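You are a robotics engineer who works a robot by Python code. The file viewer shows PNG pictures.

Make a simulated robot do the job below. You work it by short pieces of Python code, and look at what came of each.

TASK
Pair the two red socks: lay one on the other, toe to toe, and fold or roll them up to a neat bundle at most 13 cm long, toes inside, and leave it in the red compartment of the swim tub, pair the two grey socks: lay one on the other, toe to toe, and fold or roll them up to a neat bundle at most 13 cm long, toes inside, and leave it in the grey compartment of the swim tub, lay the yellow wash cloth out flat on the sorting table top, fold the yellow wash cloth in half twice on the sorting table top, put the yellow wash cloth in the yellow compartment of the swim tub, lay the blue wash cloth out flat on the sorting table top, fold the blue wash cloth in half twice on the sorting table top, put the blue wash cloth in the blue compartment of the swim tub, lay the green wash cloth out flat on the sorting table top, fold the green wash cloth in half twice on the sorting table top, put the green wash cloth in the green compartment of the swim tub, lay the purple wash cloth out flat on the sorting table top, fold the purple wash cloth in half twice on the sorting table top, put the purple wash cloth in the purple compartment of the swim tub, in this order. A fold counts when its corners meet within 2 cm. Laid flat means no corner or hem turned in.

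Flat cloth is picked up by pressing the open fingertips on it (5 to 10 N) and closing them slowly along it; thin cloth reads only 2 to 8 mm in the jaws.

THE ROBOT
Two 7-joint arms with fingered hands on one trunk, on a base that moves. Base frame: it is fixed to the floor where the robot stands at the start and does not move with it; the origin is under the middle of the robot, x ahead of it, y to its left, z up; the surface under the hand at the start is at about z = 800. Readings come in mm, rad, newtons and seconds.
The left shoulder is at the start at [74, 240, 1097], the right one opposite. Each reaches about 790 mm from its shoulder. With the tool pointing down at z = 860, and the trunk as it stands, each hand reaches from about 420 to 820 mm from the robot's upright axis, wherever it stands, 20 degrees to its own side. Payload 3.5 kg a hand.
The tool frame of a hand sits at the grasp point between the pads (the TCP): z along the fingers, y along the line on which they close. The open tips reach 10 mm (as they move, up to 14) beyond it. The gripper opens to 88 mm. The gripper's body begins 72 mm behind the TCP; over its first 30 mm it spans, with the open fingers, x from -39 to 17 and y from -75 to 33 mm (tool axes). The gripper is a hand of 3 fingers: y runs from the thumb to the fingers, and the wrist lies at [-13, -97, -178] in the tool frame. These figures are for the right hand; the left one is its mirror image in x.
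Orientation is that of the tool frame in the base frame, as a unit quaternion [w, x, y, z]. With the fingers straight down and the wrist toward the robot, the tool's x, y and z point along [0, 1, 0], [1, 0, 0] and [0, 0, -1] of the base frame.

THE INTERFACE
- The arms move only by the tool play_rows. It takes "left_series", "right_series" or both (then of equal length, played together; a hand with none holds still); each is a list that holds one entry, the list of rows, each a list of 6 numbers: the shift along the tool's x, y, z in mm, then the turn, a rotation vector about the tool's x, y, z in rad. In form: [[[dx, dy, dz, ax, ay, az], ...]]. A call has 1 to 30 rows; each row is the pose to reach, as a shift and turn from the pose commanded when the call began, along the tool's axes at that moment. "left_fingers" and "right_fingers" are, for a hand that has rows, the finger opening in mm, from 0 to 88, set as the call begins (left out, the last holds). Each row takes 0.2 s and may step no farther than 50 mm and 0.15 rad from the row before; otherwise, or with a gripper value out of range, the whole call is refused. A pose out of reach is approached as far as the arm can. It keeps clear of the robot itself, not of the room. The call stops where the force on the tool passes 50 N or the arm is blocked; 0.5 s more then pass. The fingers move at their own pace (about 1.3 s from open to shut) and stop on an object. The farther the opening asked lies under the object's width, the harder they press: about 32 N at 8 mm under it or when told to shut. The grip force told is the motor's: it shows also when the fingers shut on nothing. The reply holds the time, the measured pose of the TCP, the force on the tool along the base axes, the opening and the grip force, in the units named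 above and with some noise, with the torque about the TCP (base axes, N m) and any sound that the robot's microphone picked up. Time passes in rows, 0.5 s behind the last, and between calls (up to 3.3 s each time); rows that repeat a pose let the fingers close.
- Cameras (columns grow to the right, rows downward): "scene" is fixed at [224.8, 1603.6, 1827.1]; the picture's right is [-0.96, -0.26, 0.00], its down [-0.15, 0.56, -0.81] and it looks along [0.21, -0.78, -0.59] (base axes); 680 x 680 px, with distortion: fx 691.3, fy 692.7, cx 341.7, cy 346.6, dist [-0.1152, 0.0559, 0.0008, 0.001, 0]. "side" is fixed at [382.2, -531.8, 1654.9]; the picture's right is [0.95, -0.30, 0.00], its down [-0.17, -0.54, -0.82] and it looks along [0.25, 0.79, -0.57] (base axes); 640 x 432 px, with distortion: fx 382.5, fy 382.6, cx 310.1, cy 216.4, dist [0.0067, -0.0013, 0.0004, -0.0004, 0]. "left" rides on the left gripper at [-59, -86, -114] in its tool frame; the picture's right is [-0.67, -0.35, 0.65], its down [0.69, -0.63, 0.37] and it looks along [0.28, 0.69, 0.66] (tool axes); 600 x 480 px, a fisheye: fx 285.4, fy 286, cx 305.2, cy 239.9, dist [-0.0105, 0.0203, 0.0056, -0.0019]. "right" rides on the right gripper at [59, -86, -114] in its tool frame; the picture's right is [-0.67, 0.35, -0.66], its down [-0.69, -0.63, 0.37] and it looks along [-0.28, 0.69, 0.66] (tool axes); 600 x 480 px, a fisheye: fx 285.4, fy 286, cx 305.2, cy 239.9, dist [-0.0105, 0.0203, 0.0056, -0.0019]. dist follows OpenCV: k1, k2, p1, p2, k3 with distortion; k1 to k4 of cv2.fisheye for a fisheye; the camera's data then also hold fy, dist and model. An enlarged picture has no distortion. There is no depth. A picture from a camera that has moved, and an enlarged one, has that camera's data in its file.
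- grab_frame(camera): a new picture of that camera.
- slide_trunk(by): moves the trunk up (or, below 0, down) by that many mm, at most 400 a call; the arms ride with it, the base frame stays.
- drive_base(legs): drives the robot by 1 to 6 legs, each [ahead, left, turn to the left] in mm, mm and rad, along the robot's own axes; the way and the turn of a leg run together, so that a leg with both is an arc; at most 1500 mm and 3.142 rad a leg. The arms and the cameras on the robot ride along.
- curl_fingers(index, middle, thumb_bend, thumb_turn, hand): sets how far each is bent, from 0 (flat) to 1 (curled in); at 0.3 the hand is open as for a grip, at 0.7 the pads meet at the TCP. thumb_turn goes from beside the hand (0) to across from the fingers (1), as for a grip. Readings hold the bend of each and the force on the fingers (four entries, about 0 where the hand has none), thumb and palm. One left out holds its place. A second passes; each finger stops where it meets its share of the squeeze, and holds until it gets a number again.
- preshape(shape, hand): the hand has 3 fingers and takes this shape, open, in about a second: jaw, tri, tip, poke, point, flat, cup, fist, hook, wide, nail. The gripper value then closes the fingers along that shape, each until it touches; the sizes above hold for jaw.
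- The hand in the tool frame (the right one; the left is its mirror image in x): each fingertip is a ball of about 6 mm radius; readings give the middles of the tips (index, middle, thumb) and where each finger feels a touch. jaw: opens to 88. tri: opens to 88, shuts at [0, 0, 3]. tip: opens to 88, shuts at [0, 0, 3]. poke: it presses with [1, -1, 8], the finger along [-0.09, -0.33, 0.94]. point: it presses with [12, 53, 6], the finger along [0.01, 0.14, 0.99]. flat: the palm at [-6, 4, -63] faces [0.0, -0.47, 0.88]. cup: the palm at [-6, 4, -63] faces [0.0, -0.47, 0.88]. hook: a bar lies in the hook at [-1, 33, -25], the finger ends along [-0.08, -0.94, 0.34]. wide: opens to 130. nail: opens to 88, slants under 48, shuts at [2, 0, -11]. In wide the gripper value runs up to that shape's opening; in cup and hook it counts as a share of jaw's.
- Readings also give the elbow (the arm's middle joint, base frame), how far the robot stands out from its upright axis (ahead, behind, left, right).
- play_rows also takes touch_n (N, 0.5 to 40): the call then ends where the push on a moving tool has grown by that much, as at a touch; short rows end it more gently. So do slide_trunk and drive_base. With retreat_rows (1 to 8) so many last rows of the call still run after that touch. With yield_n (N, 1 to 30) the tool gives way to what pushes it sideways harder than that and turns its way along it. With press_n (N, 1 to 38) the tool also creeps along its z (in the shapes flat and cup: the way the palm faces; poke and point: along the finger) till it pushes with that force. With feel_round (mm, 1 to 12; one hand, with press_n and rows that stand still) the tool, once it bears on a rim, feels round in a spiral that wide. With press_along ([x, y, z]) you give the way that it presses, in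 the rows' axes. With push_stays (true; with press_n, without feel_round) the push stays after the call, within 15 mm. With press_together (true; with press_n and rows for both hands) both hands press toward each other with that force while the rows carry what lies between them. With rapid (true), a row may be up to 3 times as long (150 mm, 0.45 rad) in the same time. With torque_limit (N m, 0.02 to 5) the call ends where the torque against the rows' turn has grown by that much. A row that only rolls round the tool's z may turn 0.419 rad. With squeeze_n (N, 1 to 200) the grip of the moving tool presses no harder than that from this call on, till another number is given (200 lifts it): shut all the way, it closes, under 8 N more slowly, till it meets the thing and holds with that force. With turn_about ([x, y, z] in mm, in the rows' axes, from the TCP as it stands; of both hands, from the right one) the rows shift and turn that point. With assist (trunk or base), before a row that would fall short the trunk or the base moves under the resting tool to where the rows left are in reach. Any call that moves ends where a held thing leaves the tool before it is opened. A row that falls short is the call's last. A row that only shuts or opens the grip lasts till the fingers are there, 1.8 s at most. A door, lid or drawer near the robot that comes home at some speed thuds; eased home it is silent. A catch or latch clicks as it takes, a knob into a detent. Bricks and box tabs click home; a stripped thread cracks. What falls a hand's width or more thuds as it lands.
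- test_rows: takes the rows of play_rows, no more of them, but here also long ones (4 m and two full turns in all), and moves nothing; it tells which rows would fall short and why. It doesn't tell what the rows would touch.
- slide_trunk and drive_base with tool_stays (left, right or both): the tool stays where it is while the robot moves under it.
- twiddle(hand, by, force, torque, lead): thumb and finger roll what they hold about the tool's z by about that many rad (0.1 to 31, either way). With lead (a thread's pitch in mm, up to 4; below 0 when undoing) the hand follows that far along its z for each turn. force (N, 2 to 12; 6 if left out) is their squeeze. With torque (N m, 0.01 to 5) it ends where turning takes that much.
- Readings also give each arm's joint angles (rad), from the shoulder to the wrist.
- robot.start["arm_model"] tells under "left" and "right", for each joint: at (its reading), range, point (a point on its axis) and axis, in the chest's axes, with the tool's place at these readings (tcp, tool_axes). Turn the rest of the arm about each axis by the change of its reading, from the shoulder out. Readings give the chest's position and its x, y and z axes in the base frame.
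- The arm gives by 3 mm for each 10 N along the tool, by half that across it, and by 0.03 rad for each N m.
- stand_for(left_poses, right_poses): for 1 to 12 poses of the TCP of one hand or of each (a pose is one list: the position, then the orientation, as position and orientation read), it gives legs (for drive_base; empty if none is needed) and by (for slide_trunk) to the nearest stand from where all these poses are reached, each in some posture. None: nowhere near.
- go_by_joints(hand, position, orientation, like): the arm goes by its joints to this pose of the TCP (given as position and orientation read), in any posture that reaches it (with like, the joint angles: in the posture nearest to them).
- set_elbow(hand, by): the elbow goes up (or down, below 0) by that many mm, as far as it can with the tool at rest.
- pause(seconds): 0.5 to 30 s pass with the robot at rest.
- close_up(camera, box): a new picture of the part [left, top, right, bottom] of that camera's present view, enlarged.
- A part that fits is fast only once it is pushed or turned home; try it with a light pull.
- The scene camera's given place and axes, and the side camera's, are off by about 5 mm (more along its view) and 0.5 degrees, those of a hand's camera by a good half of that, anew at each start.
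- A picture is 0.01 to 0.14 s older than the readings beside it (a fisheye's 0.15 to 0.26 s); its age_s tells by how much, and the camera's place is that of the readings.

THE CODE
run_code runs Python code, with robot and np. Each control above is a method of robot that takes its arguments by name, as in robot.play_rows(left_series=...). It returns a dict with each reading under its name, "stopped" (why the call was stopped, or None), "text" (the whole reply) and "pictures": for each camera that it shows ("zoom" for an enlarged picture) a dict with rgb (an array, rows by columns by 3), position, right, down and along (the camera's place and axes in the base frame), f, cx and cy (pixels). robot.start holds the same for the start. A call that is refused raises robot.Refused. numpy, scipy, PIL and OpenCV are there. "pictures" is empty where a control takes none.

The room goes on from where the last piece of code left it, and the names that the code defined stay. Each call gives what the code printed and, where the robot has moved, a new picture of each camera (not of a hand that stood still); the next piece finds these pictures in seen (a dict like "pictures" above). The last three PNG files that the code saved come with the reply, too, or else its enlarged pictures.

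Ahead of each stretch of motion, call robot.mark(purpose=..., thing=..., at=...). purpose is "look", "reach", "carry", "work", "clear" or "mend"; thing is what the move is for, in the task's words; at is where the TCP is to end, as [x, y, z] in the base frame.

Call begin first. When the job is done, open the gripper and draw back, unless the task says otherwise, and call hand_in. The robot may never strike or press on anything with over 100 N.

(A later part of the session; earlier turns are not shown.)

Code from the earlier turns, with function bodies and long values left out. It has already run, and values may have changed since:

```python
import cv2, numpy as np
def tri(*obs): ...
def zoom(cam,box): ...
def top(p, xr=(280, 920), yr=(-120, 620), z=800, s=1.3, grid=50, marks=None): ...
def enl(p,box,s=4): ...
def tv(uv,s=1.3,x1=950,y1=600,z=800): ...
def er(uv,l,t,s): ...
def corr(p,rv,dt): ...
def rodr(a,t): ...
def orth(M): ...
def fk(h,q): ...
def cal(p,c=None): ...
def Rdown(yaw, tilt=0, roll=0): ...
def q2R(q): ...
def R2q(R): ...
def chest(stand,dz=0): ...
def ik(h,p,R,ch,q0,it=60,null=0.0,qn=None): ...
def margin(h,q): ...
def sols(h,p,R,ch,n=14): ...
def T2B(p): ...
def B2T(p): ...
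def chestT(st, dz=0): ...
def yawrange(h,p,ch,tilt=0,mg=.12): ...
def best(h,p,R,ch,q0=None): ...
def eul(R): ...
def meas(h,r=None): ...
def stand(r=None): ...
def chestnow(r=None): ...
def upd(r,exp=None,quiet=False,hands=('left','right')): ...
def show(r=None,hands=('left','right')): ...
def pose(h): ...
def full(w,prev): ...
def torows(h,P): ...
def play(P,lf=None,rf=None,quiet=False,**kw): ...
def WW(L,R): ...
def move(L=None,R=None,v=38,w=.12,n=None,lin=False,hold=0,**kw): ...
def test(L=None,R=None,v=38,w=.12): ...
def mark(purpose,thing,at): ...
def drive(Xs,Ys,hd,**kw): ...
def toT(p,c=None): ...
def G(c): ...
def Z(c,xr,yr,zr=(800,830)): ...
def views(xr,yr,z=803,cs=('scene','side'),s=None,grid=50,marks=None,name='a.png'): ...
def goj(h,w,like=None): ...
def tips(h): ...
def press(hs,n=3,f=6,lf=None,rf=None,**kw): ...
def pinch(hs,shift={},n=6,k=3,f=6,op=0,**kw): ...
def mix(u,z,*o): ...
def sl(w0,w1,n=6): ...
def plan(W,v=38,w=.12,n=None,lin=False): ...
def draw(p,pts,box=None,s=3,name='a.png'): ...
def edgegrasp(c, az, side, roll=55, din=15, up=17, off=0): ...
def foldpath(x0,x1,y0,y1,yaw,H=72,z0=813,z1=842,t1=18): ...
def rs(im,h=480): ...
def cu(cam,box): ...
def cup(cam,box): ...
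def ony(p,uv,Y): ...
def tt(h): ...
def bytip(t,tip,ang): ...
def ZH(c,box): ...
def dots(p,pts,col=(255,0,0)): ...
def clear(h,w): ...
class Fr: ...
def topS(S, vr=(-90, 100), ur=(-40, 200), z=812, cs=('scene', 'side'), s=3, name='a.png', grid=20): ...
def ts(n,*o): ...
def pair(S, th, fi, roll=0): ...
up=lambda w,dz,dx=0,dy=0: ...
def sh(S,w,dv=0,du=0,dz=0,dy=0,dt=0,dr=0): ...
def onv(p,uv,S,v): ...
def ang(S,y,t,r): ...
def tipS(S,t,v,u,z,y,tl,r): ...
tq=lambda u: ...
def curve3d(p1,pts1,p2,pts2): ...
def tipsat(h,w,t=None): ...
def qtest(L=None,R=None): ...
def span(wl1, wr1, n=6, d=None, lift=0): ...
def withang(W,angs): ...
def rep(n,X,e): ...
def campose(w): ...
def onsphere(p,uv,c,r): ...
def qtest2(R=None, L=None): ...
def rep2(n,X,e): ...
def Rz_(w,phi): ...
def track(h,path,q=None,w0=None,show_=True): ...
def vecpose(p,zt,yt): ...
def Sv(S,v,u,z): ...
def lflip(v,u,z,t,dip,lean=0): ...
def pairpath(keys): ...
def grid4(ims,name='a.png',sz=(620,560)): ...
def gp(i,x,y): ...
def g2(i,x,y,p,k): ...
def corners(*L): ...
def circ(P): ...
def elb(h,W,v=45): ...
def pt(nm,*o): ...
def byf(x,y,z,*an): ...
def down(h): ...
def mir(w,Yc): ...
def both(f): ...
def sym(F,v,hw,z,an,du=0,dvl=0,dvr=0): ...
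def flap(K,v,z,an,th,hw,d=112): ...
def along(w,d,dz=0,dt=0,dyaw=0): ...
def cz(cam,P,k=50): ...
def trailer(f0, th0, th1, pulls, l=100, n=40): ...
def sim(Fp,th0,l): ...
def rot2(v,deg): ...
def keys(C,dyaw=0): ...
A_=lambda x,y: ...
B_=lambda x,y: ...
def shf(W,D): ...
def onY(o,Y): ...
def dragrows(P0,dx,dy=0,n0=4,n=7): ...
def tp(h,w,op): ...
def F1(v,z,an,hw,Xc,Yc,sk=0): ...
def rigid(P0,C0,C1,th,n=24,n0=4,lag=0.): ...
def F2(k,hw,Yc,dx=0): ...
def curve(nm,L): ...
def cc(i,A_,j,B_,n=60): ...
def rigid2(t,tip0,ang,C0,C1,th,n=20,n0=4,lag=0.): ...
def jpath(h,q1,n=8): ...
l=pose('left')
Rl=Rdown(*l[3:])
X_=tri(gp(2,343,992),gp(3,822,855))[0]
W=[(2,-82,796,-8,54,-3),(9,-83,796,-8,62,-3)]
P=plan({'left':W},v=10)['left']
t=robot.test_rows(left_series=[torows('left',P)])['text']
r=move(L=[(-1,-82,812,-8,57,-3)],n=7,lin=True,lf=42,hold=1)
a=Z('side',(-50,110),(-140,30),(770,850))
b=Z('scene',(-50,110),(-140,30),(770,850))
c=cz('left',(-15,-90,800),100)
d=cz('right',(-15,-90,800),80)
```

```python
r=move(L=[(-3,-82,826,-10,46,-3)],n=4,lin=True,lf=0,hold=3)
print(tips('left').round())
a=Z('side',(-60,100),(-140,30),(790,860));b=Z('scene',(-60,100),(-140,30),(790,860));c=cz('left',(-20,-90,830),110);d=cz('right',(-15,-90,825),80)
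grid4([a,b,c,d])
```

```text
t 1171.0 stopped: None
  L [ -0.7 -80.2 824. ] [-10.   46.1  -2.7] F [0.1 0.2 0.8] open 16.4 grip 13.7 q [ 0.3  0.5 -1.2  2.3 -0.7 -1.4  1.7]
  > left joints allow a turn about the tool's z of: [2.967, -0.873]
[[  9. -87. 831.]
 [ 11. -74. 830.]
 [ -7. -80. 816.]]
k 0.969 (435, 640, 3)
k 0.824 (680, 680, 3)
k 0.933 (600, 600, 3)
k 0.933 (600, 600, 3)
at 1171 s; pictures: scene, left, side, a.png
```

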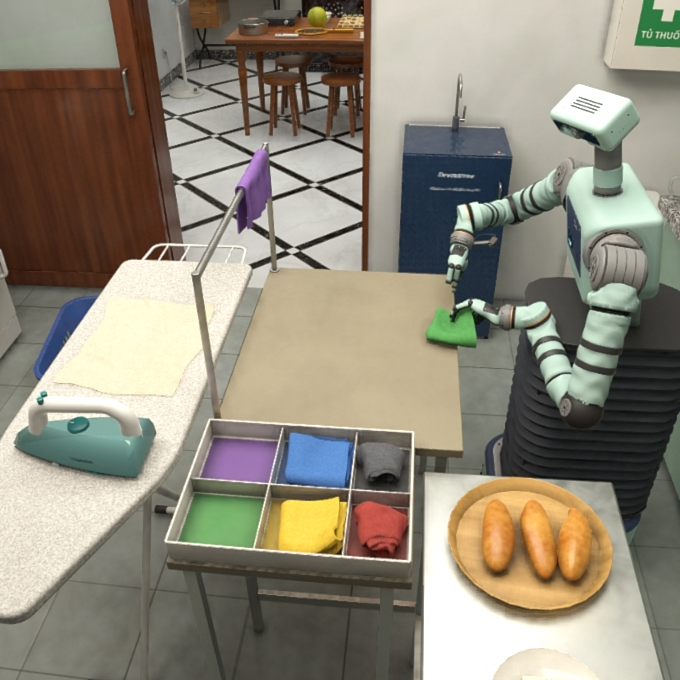

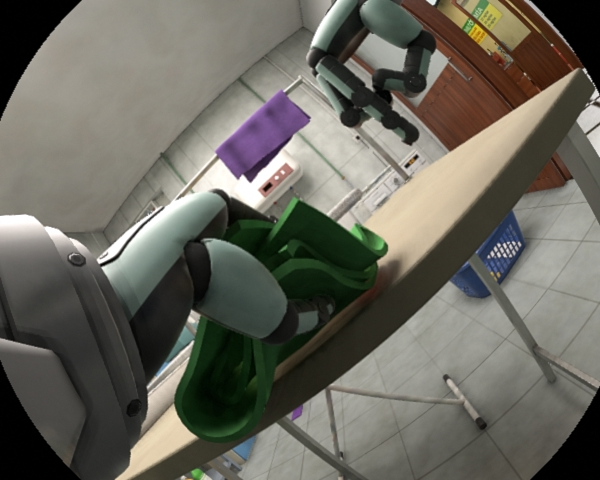

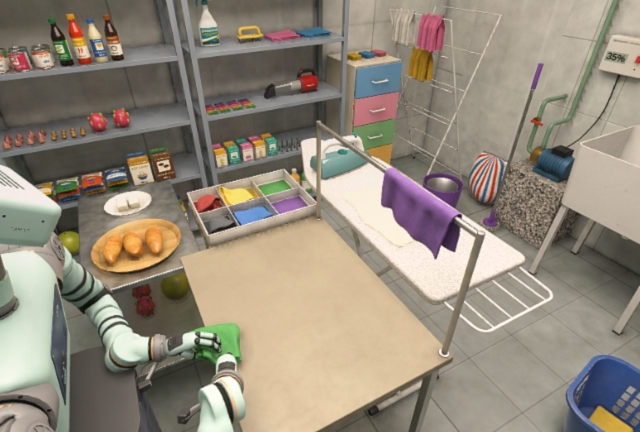

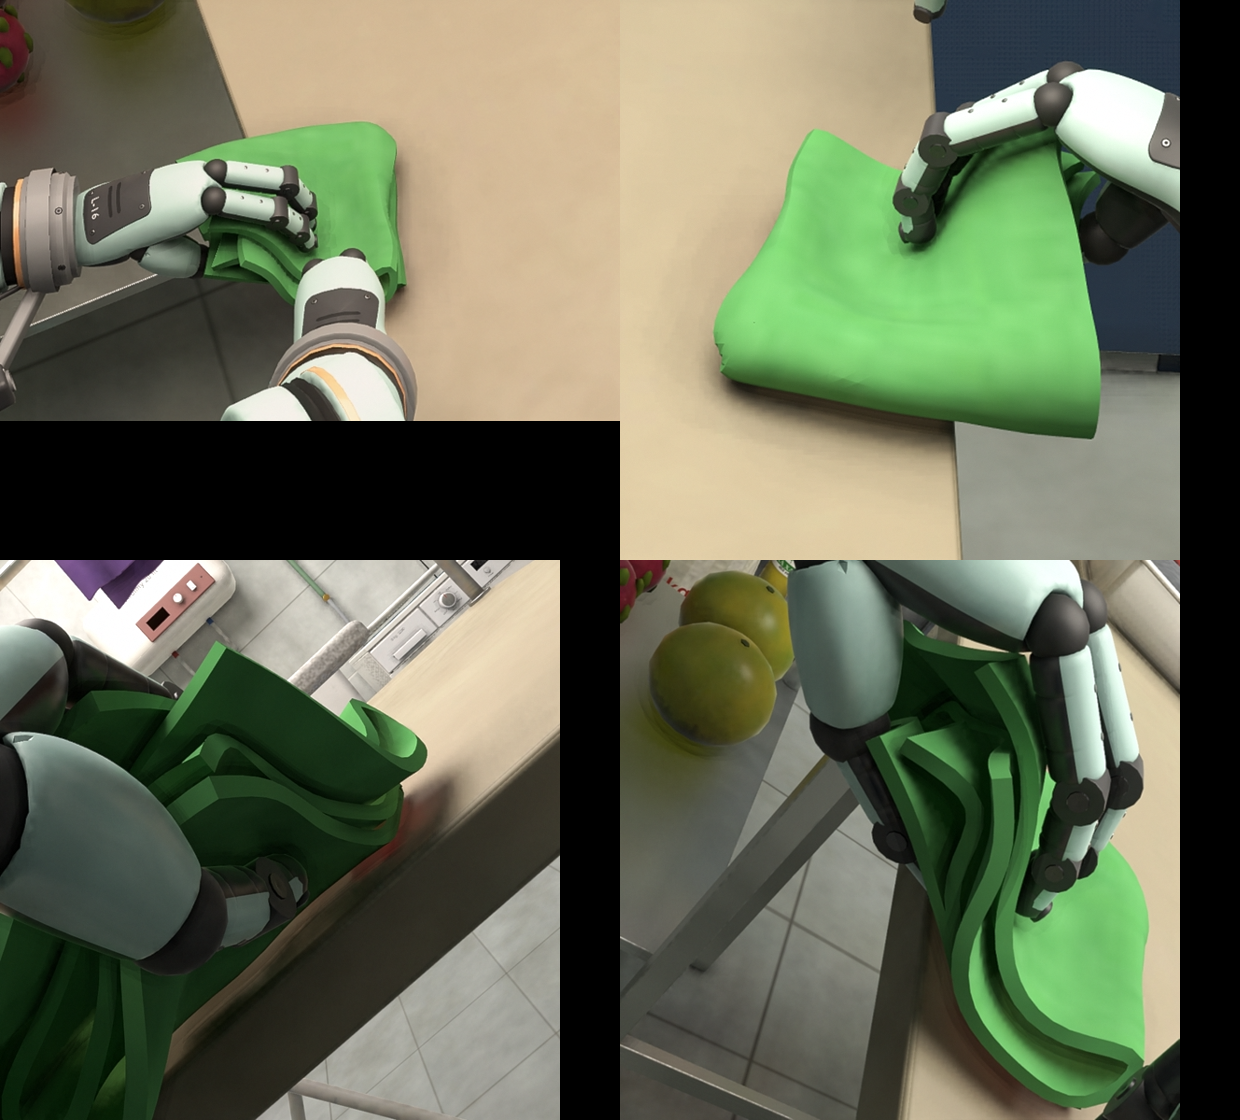

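```python
W=[(8,-78,850,-8,46,-5),(60,-40,905,0,44,-12)]
P=plan({'left':W},v=20)['left'];t=robot.test_rows(left_series=[torows('left',P)])['text'];print(t[:100]);assert 'every row' in t
mark('carry','green wash cloth',(440,585,835))
r=play({'left':P})
print(tips('left').round(),B2T(r['left_elbow']).round())
a=Z('side',(0,160),(-110,70),(820,940));b=Z('scene',(0,160),(-110,70),(820,940));c=G('left');d=cz('right',(70,-20,890),110)
KS=[.969,.824,1.033,.933]
grid4([a,b,c,d])
```

```text
every row is in reach
left fingertips at the last pose, as now bent (base frame): [[389.0, 159.0, 91
t 1173.0 stopped: None
  L [ 58.5 -40.1 907.1] [ -0.   43.9 -11.8] F [ 1.1  0.1 -1. ] open 10.7 grip 14.5 q [ 0.4  0.5 -0.8  2.4 -0.2 -1.5  1.5]
  > left joints allow a turn about the tool's z of: [2.618, -0.873]
[[ 69. -46. 914.]
 [ 69. -32. 912.]
 [ 53. -40. 900.]] [-228.  254.  847.]
k 0.969 (435, 640, 3)
k 0.824 (680, 680, 3)
k 1.033 (480, 600, 3)
k 0.933 (600, 600, 3)
at 1174 s; pictures: scene, left, side, a.png
```

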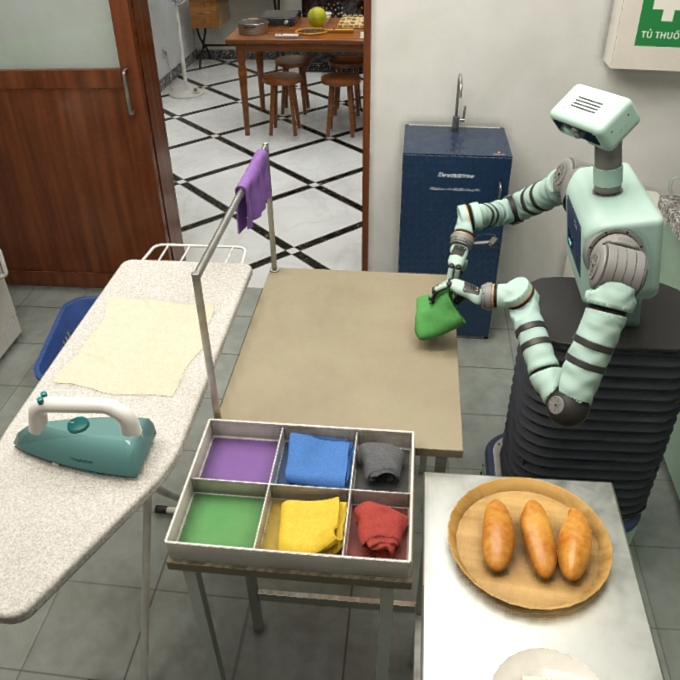

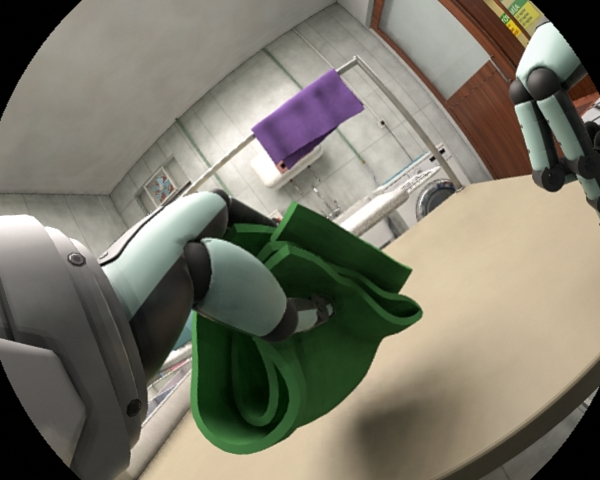

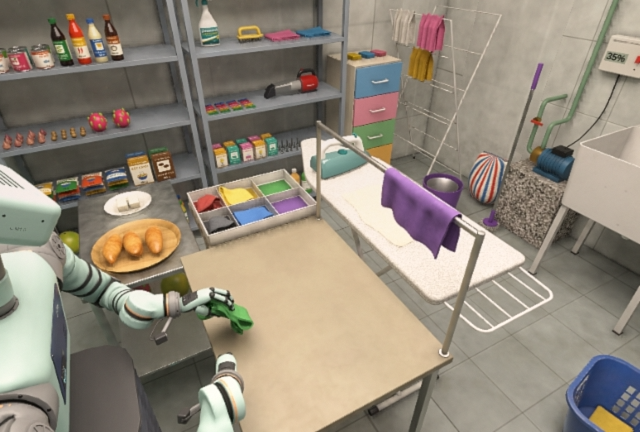

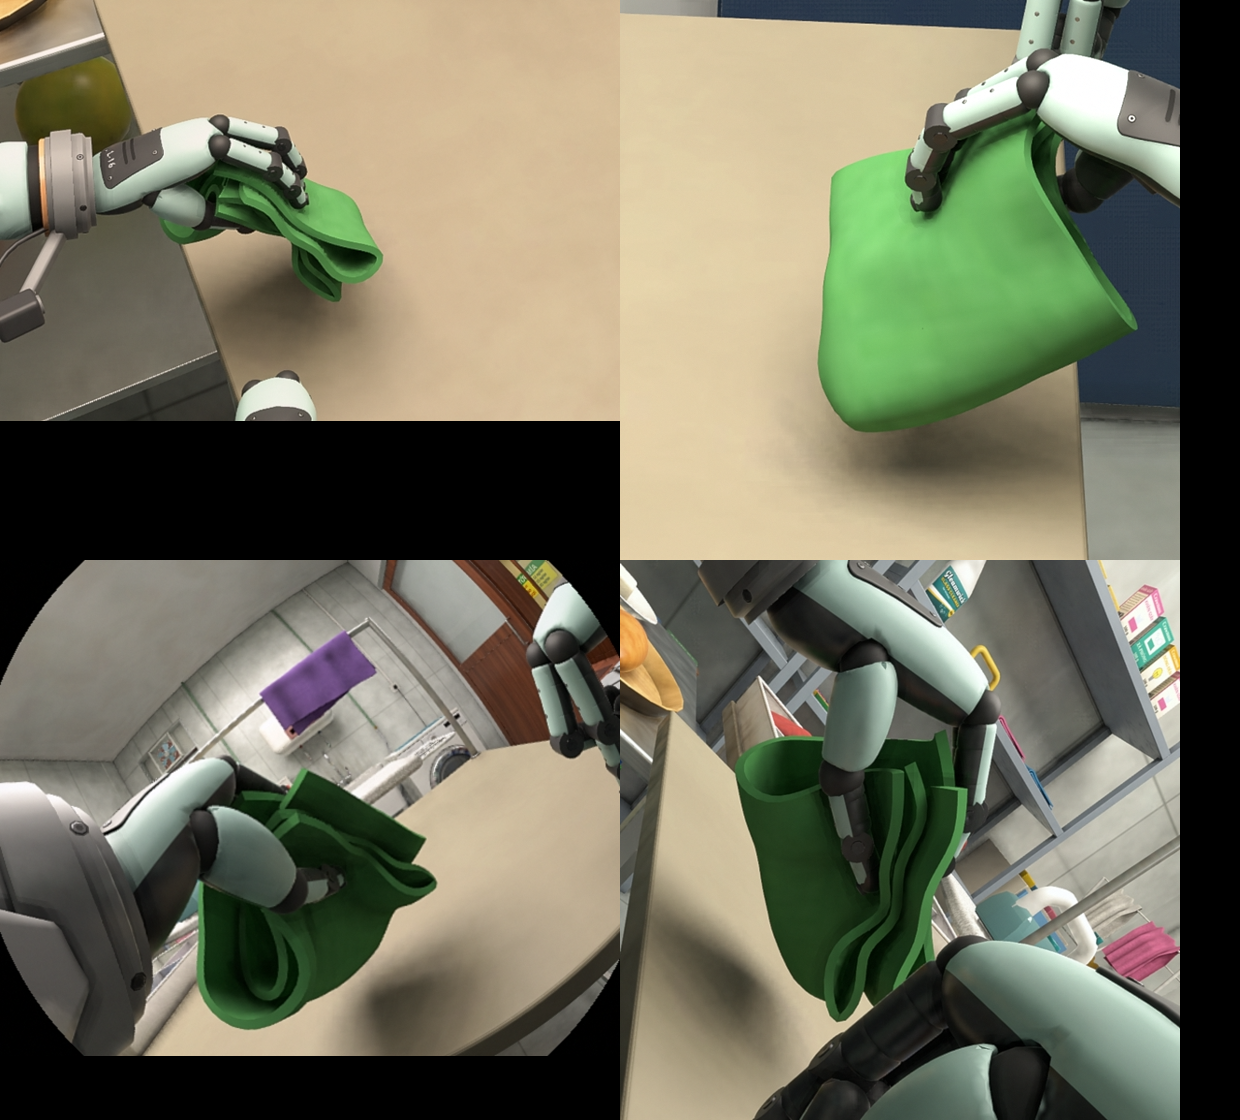

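```python
l=pose('left');Rl=Rdown(*l[3:]);PK={}
for nm,o in dict(Ctop=(gp(0,380,256),gp(1,836,175)),Cbot=(gp(0,338,298),gp(3,838,1020),gp(2,435,884)),loopN=(gp(1,1135,326),gp(3,742,768),gp(2,228,1027)),T1=(gp(3,947,733),gp(1,1040,115)),T2=(gp(3,966,789),gp(2,303,770)),T4=(gp(3,900,770),gp(2,287,812))).items():
    X_,e=tri(*o);PK[nm]=Rl.T@(X_-l[:3]);print(nm,(X_-l[:3]).round(),e)
for Y in (0,15,30): print('farleft',(onY(gp(1,856,430),Y)-l[:3]).round())
a=Z('side',(360,560),(360,700),(800,850));b=Z('scene',(360,560),(360,700),(800,850))
grid4([a,b])
print(stand())
```

```text
Ctop [ 46. -48. -24.] [0.4, 0.4]
Cbot [ 18. -41. -56.] [1.3, 1.9, 1.2]
loopN [-70.  56. -23.] [2.6, 5.5, 4.2]
T1 [-28.  16.  51.] [1.7, 1.7]
T2 [-21. -20.  44.] [0.7, 0.7]
T4 [-39.  -7.  31.] [1.2, 1.2]
farleft [ 33.  40. -89.]
farleft [ 34.  55. -78.]
farleft [ 35.  70. -68.]
k 0.969 (435, 640, 3)
k 0.824 (680, 680, 3)
[-378.3 -113.5   -0.4]
at 1174 s; pictures: a.png
```

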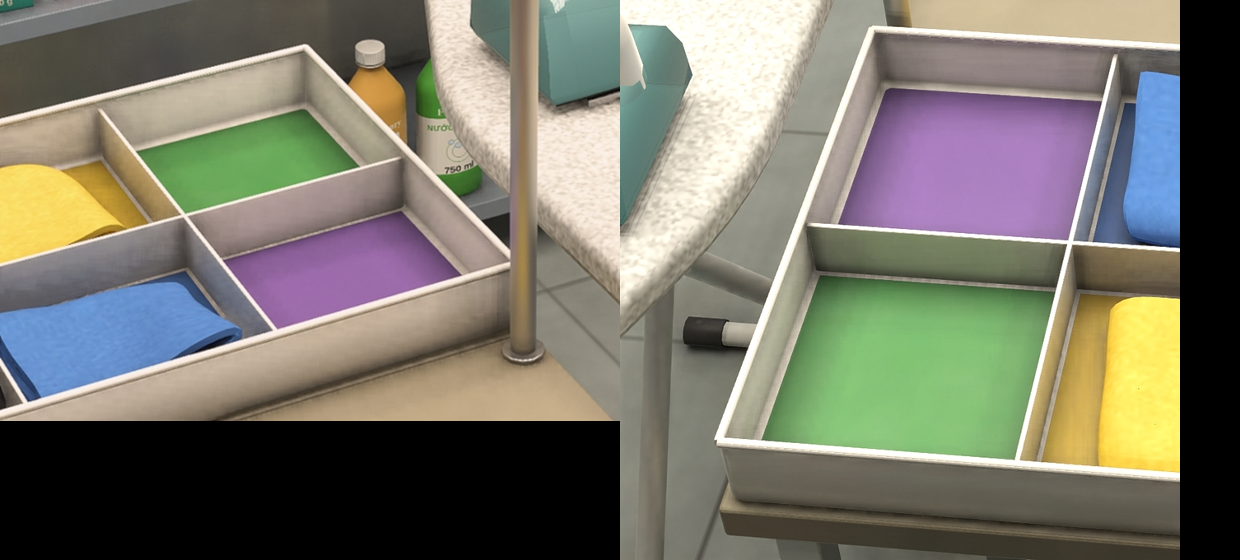

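```python
for nm,o in dict(nr=((185,215),(1069,243)),fr=((401,157),(807,225)),fl=((304,47),(719,439)),nl=((100,111),(1018,460))).items(): pt(nm,gp(0,*o[0]),gp(1,*o[1]))
S=(-275,110);D=(S[0]-stand()[0],S[1]-stand()[1])
hov=(462,613,968,6,44,-12)
LD=[(462,613,905,6,44,-12),(449,598,868,6,36,-7),(434,579,838,5,28,-3)]
W=[(170,90,950,3,44,-12),shf([hov],D)[0]]
P=plan({'left':W},v=42)['left'];t=robot.test_rows(left_series=[torows('left',P)])['text'];print(t[:100])
E=elb('left',W);print(E[::2].round())
print(qtest2(L=W+shf(LD,D)));E=elb('left',W+shf(LD,D));print((E[-6:,:3]+[D[0],D[1],0]).round())
```

```text
nr [378. 527. 839.] [0.0, 0.0]
fr [531. 528. 838.] [0.0, 0.0]
fl [532. 685. 846.] [0.5, 0.5]
nl [376. 678. 840.] [0.4, 0.4]
every row is in reach
left fingertips at the last pose, as now bent (base frame): [[613.0, 634.0, 97
left elbow lowest [-257.  232.  832.    0.] end [-107.  362. 1095.    0.] maxerr 0.0 q [ 1.2  1.3 -1.2  0.9  0.7  0.2  1. ]
[[-257.  232.  832.    0.]
 [-239.  251.  843.    0.]
 [-219.  286.  869.    0.]
 [-204.  317.  898.    0.]
 [-187.  344.  935.    0.]
 [-162.  368.  994.    0.]
 [-116.  369. 1094.    0.]]
every row is in reach
left elbow lowest [-258.  231.  831.    0.] end [-112.  353. 1039.    0.] maxerr 0.0 q [ 1.   1.1 -1.   1.   0.8 -0.2  0.8]
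[[  -0.  578. 1066.]
 [   5.  566. 1042.]
 [  -3.  573. 1041.]
 [  -6.  576. 1042.]
 [  -7.  577. 1043.]
 [  -8.  577. 1039.]]
at 1174 s; pictures: scene, side
```

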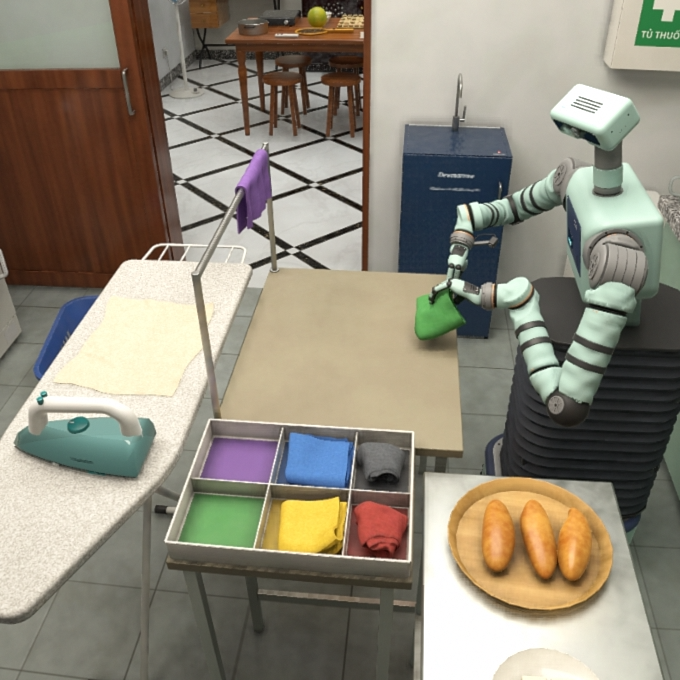

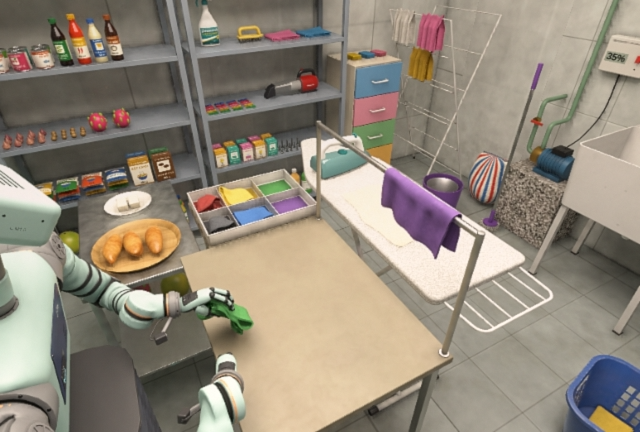

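```python
mark('carry','green wash cloth',LD[-1])
r=play({'left':P})
e_=B2T(r['left_elbow']);print(e_.round());assert e_[2]>930 and not r['stopped']
r=drive(S[0],S[1],0)
print(B2T(r['left_elbow']).round())
a=Z('side',(360,560),(480,720),(800,990));b=Z('scene',(360,560),(480,720),(800,990));c=G('left');d=G('right')
KS=[.969,.824,1.033,1.033]
grid4([a,b,c,d])
```

```text
t 1177.2 stopped: None
  L [359.2 391.7 964.7] [  6.1  44.  -12.1] F [-0.1  0.  -0.2] open 4.7 grip 14.3 q [ 1.1  1.3 -1.1  0.9  0.4  0.2  1.3]
  > left joints allow a turn about the tool's z of: [0.524, -2.094]
[-112.  366. 1082.]
t 1179.9 stopped: None
  L [457.8 622.5 963.5] [  6.6  44.1 -12.1] F [0.  0.1 0.1] open 5.5 grip 14.9 q [ 1.1  1.3 -1.1  0.9  0.4  0.2  1.3]
  R [112.   41.7 856.2] [70.1 16.   0.1] F [-0.7 -0.1 -0.6] open 0.0 grip 0.1 q [ 0.5  0.9 -0.5  2.3  1.4 -1.2  0.2]
stand [-273.5  108.5    0.3]
[ -15.  594. 1085.]
k 0.969 (435, 640, 3)
k 0.824 (680, 680, 3)
k 1.033 (480, 600, 3)
k 1.033 (480, 600, 3)
at 1180 s; pictures: scene, right, left, side, a.png
```

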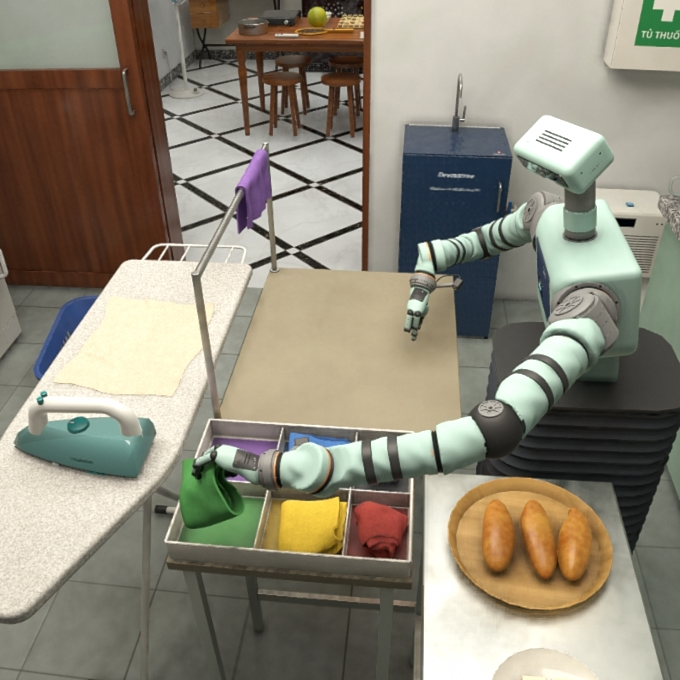

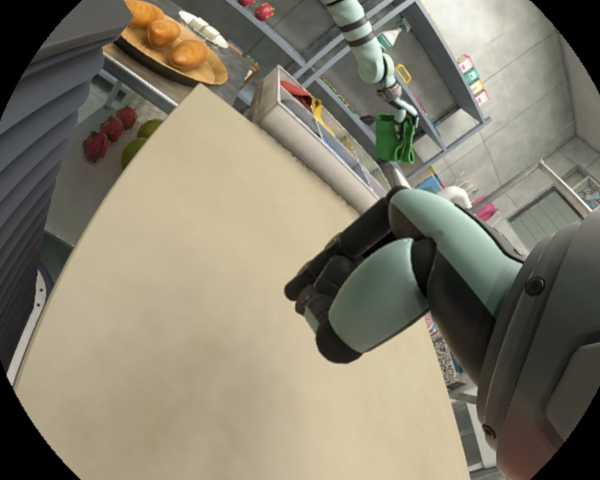

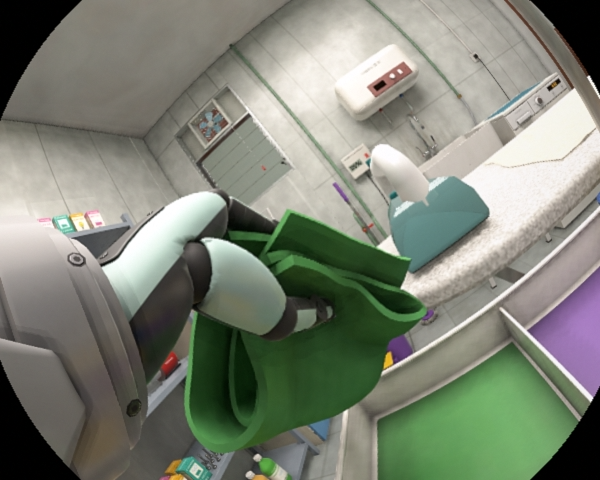

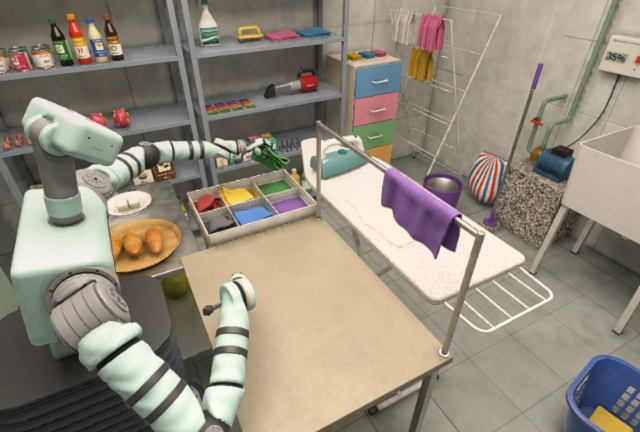

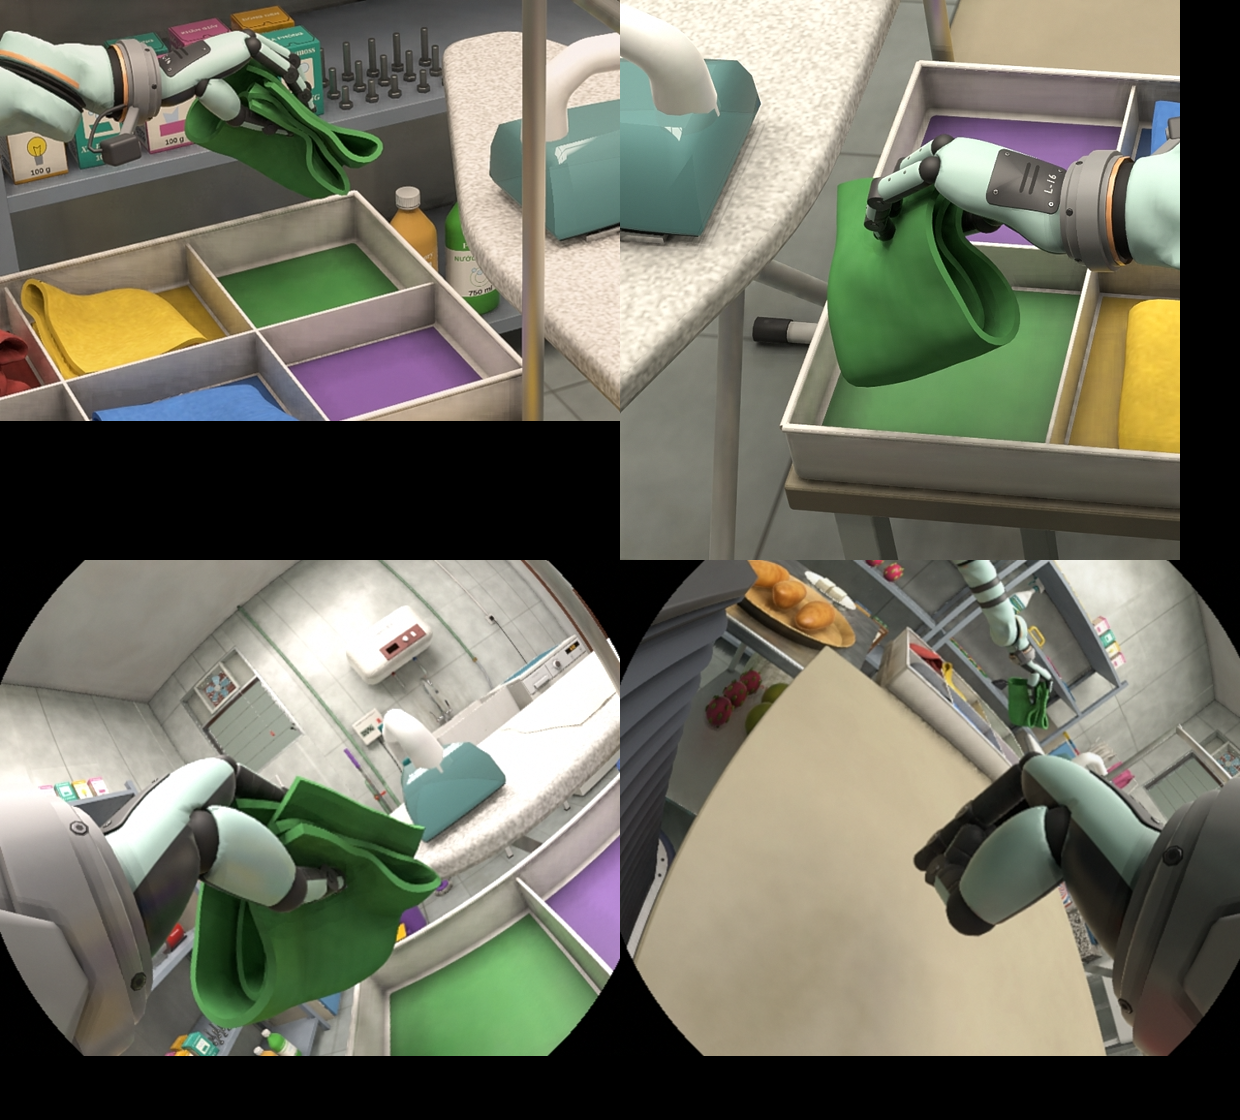

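```python
l=pose('left');print(l)
for nm,o in dict(Ctop=(gp(0,382,148),gp(1,842,182)),farleft=(gp(0,335,193),gp(1,853,384)),loopN=(gp(0,188,120),gp(1,1010,335)),Cbot=(gp(0,352,165),gp(2,440,888)),nr=(gp(0,256,330),),fr=(gp(0,437,283),gp(2,518,880)),fl=(gp(0,353,194),gp(1,782,427))).items():
    if len(o)>1:
        X_,e=tri(*o);print(nm,X_.round(),(X_-l[:3]).round(),e)
print(tips('left').round(), tri(gp(0,300,103),gp(1,880,232)))
```

```text
[457.8 622.5 963.5   6.6  44.1 -12.1]
Ctop [515. 578. 941.] [ 57. -44. -22.] [0.9, 0.9]
farleft [500. 662. 862.] [  42.   39. -102.] [4.9, 4.9]
loopN [389. 687. 947.] [-69.  65. -17.] [1.9, 1.9]
Cbot [487. 588. 914.] [ 29. -35. -50.] [13.2, 13.2]
fr [534. 527. 836.] [  76.  -96. -127.] [1.2, 1.2]
fl [533. 687. 845.] [  75.   64. -119.] [1.4, 1.4]
[[467. 617. 969.]
 [468. 632. 966.]
 [452. 623. 955.]] (array([471.1, 637.6, 965.7]), [1.4, 1.4])
at 1180 s; pictures: none, as the robot has not moved
```

```python
LD=[(466,615,925,6,44,-12),(465,613,897,6,43,-11),(454,598,866,6,36,-7),(442,582,841,5,29,-3)]
P=plan({'left':LD},v=16)['left'];t=robot.test_rows(left_series=[torows('left',P)])['text'];print(t[:100]);assert 'every row' in t
print(clear('left',LD[-1]))
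r=play({'left':P})
print(tips('left').round(),B2T(r['left_elbow']).round())
a=Z('side',(360,550),(500,700),(800,890));b=Z('scene',(360,550),(500,700),(800,890));c=G('left');d=cz('right',(440,590,840),40)
KS=[.969,.824,1.033,.933]
grid4([a,b,c,d])
```

```text
every row is in reach
left fingertips at the last pose, as now bent (base frame): [[665.0, 837.0, 84
('body low', array([339.2, 615.9, 865.7]), 'wrist', array([270. , 589.3, 948.8]), 'cam', array([315.2, 517.8, 901.6]))
t 1183.4 stopped: None
  L [441.7 580.3 844.1] [ 4.9 28.8 -3. ] F [0.3 0.  0.2] open 4.6 grip 14.1 q [ 1.1  1.2 -1.2  1.   0.5 -0.1  1.3]
  > left joints allow a turn about the tool's z of: [0.698, -1.745]
[[451. 576. 845.]
 [451. 590. 844.]
 [434. 581. 836.]] [   0.  578. 1058.]
k 0.969 (435, 640, 3)
k 0.824 (680, 680, 3)
k 1.033 (480, 600, 3)
k 0.933 (600, 600, 3)
at 1183 s; pictures: scene, left, side, a.png
```

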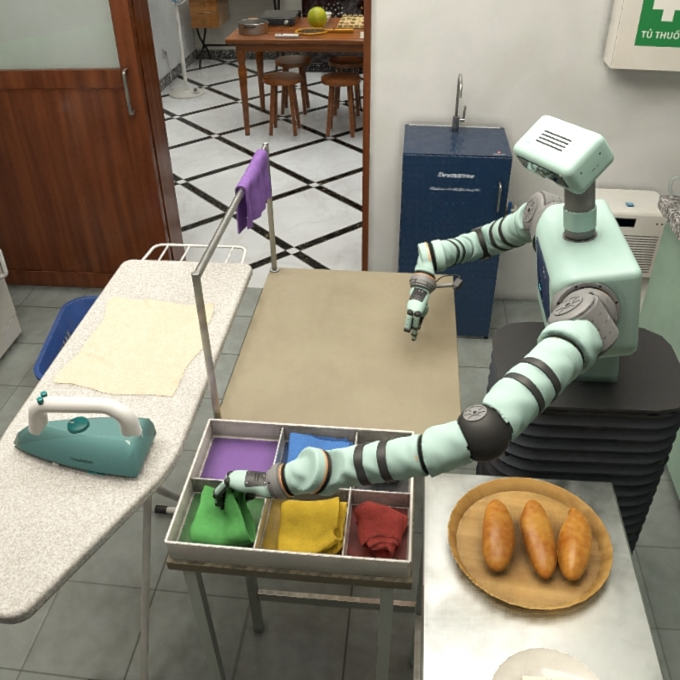

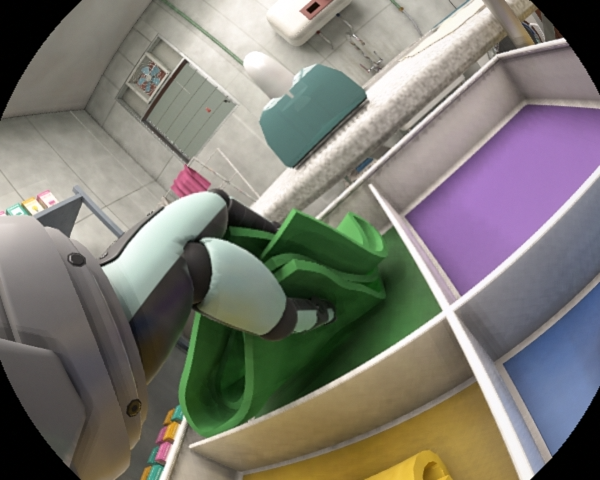

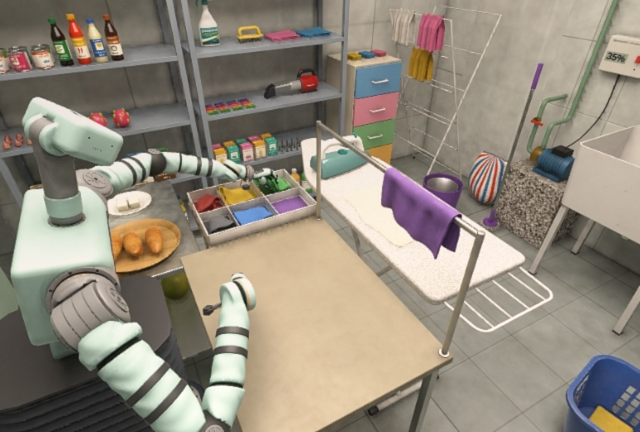

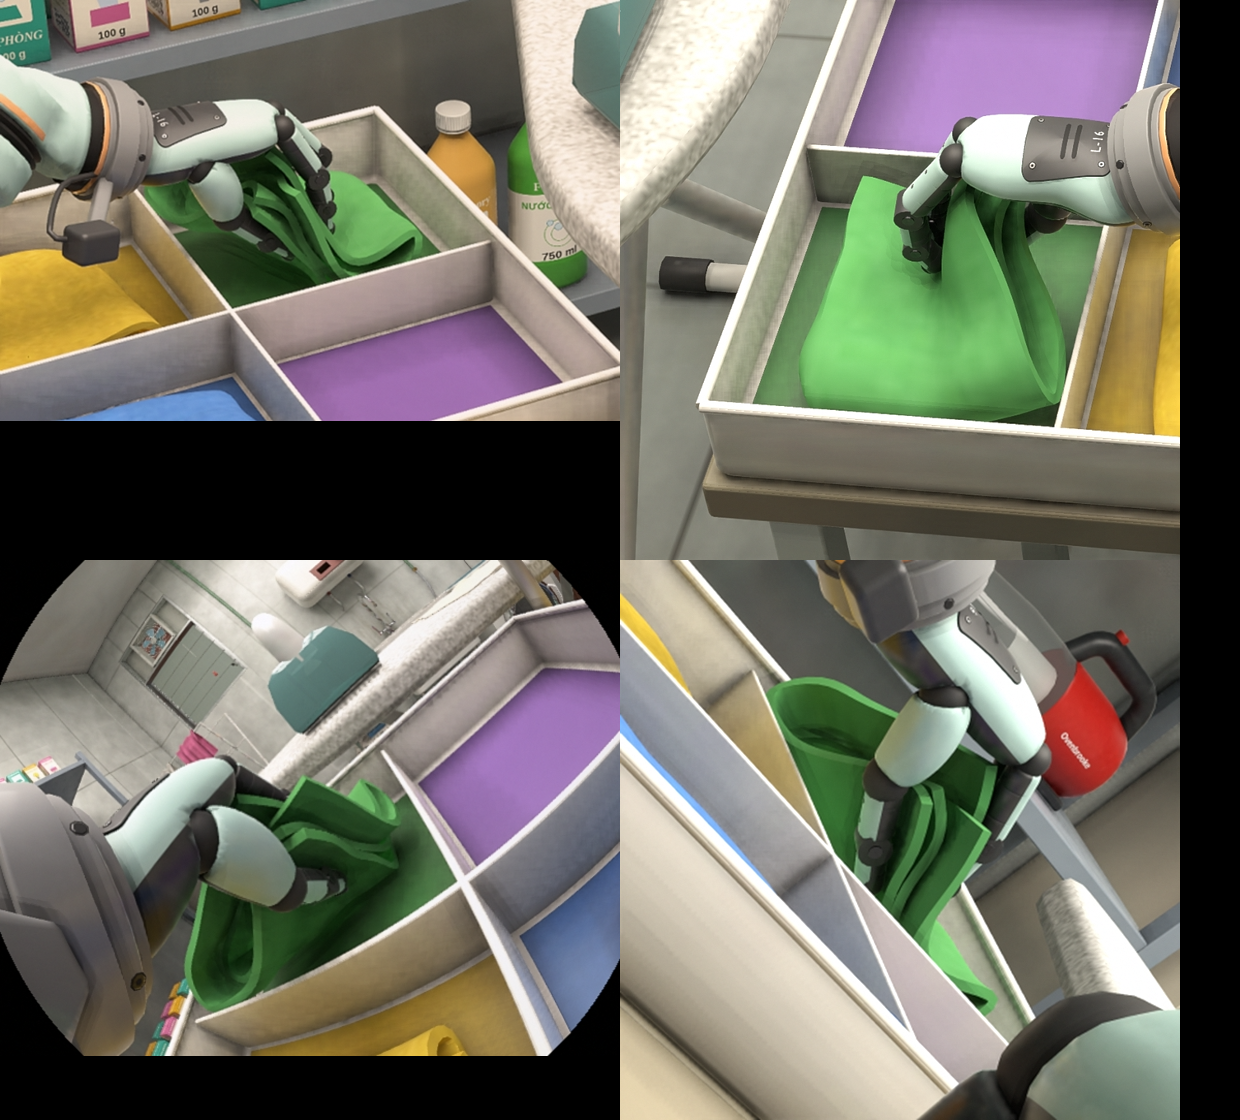

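```python
r=move(L=[(453,583,835,5,36,-3)],n=4,quiet=True)
mark('clear','green wash cloth',(400,583,900))
r=move(L=[(455,583,838,5,36,-3)],n=3,lin=True,lf=38,quiet=True)
print(tips('left').round())
th_=np.array([0,-25.5,3.])
W=[bytip(th_,(415,583,826),(5,35,-3)),bytip(th_,(396,583,838),(5,30,-3)),bytip(th_,(388,583,862),(5,24,-3)),bytip(th_,(386,580,895),(5,20,-3))]
for w in W: print(np.round(w),clear('left',w)[1].round(),(np.array([[0,-39,-51],[0,-33,-20]])@Rdown(*w[3:]).T+w[:3]).round().tolist())
P=plan({'left':W},v=13)['left'];t=robot.test_rows(left_series=[torows('left',P)])['text'];print(t[:100]);assert 'every row' in t
r=play({'left':P})
print(tips('left').round(),B2T(r['left_elbow']).round())
a=Z('side',(360,550),(500,700),(800,860));b=Z('scene',(360,550),(500,700),(800,860));c=G('left');d=cz('left',(395,545,815),70)
KS=[.969,.824,1.033,.933]
grid4([a,b,c,d])
```

```text
[[477. 579. 849.]
 [477. 594. 850.]
 [436. 581. 821.]]
[434. 585. 843.   5.  35.  -3.] [329. 619. 857.] [[373.0, 582.0, 862.0], [396.0, 583.0, 841.0]]
[416. 585. 853.   5.  30.  -3.] [313. 619. 876.] [[357.0, 582.0, 878.0], [378.0, 583.0, 854.0]]
[410. 585. 875.   5.  24.  -3.] [310. 619. 908.] [[354.0, 583.0, 906.0], [372.0, 583.0, 880.0]]
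[409. 582. 907.   5.  20.  -3.] [311. 616. 947.] [[355.0, 580.0, 941.0], [371.0, 580.0, 914.0]]
every row is in reach
left fingertips at the last pose, as now bent (base frame): [[645.0, 837.0, 91
t 1188.0 stopped: None
  L [409.  585.3 905.9] [ 4.9 19.8 -2.9] F [-0.6 -0.4  0. ] open 37.9 grip 0.1 q [ 1.6  1.4 -1.9  1.3  1.2 -0.2  1. ]
  > left joints allow a turn about the tool's z of: [0.0, -1.92]
[[433. 582. 910.]
 [433. 597. 911.]
 [386. 584. 895.]] [  -6.  590. 1161.]
k 0.969 (435, 640, 3)
k 0.824 (680, 680, 3)
k 1.033 (480, 600, 3)
k 0.933 (600, 600, 3)
at 1188 s; pictures: scene, left, side, a.png
```

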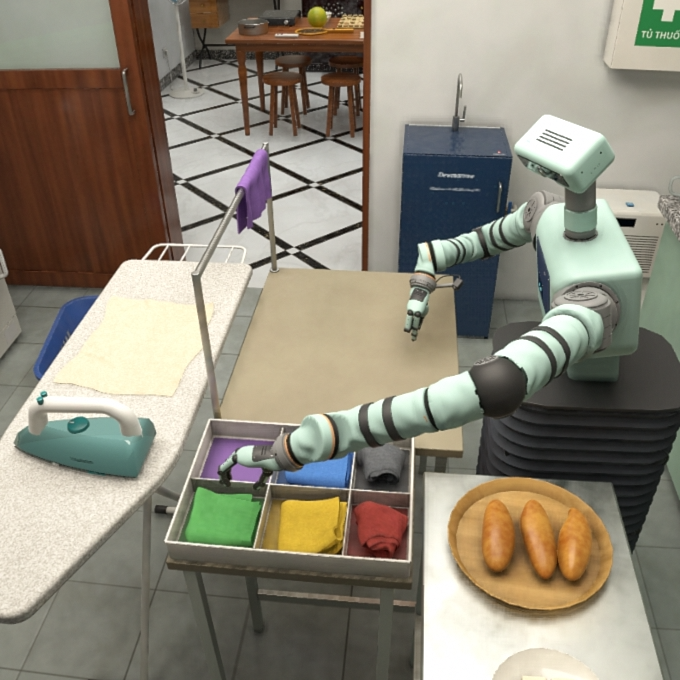

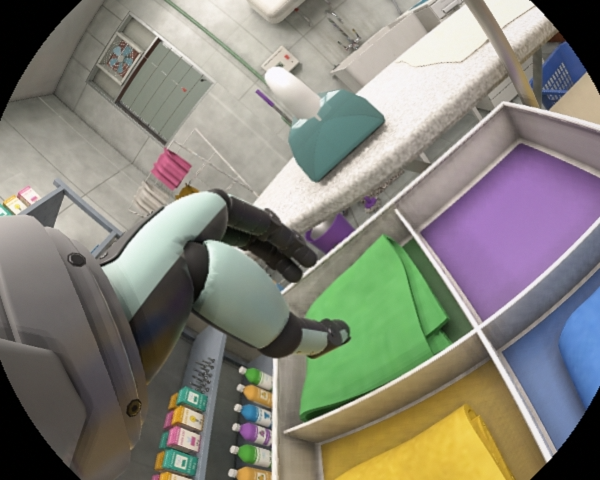

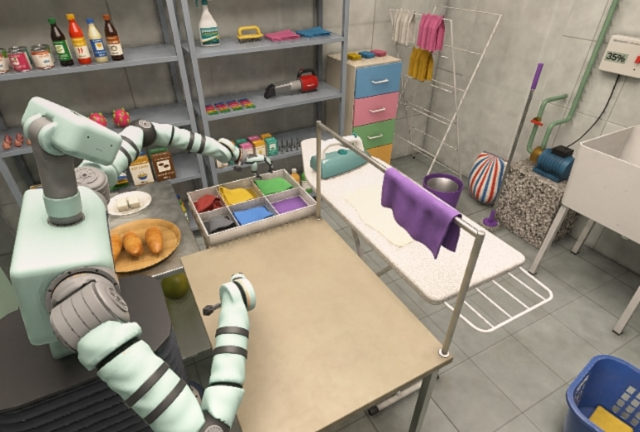

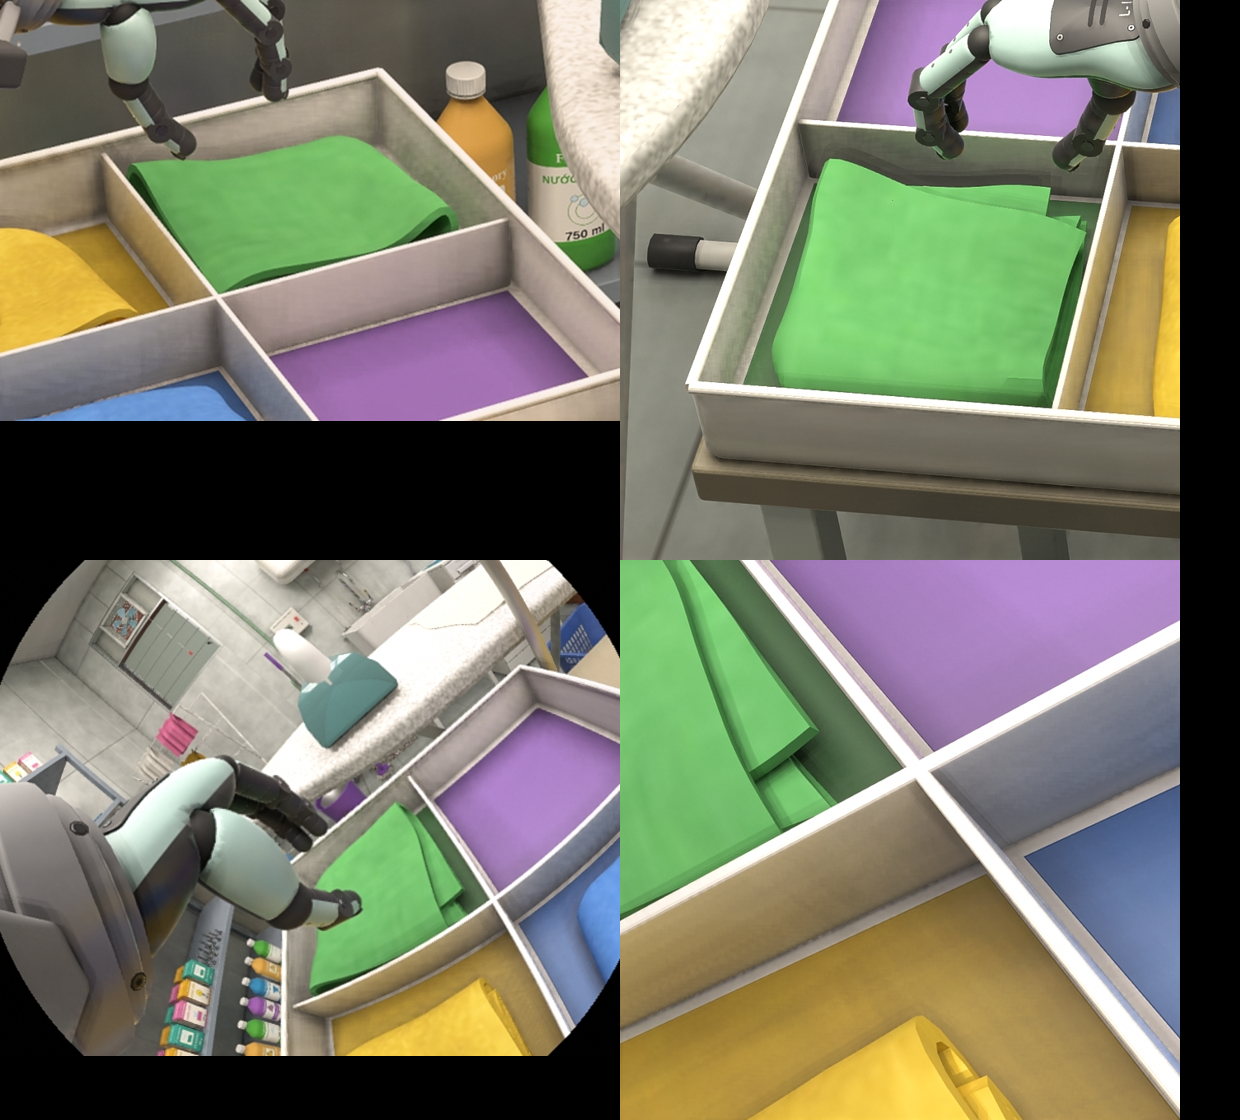

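```python
b=Z('scene',(375,440),(520,600),(805,830));a=Z('side',(375,440),(520,600),(805,830));c=cz('left',(400,560,815),45);d=cz('right',(400,560,825),20)
KS=[.969,.824,.933,.933]
grid4([a,b,c,d])
```

```text
k 0.969 (435, 640, 3)
k 0.824 (680, 680, 3)
k 0.933 (600, 600, 3)
k 0.933 (600, 600, 3)
at 1188 s; pictures: a.png
```

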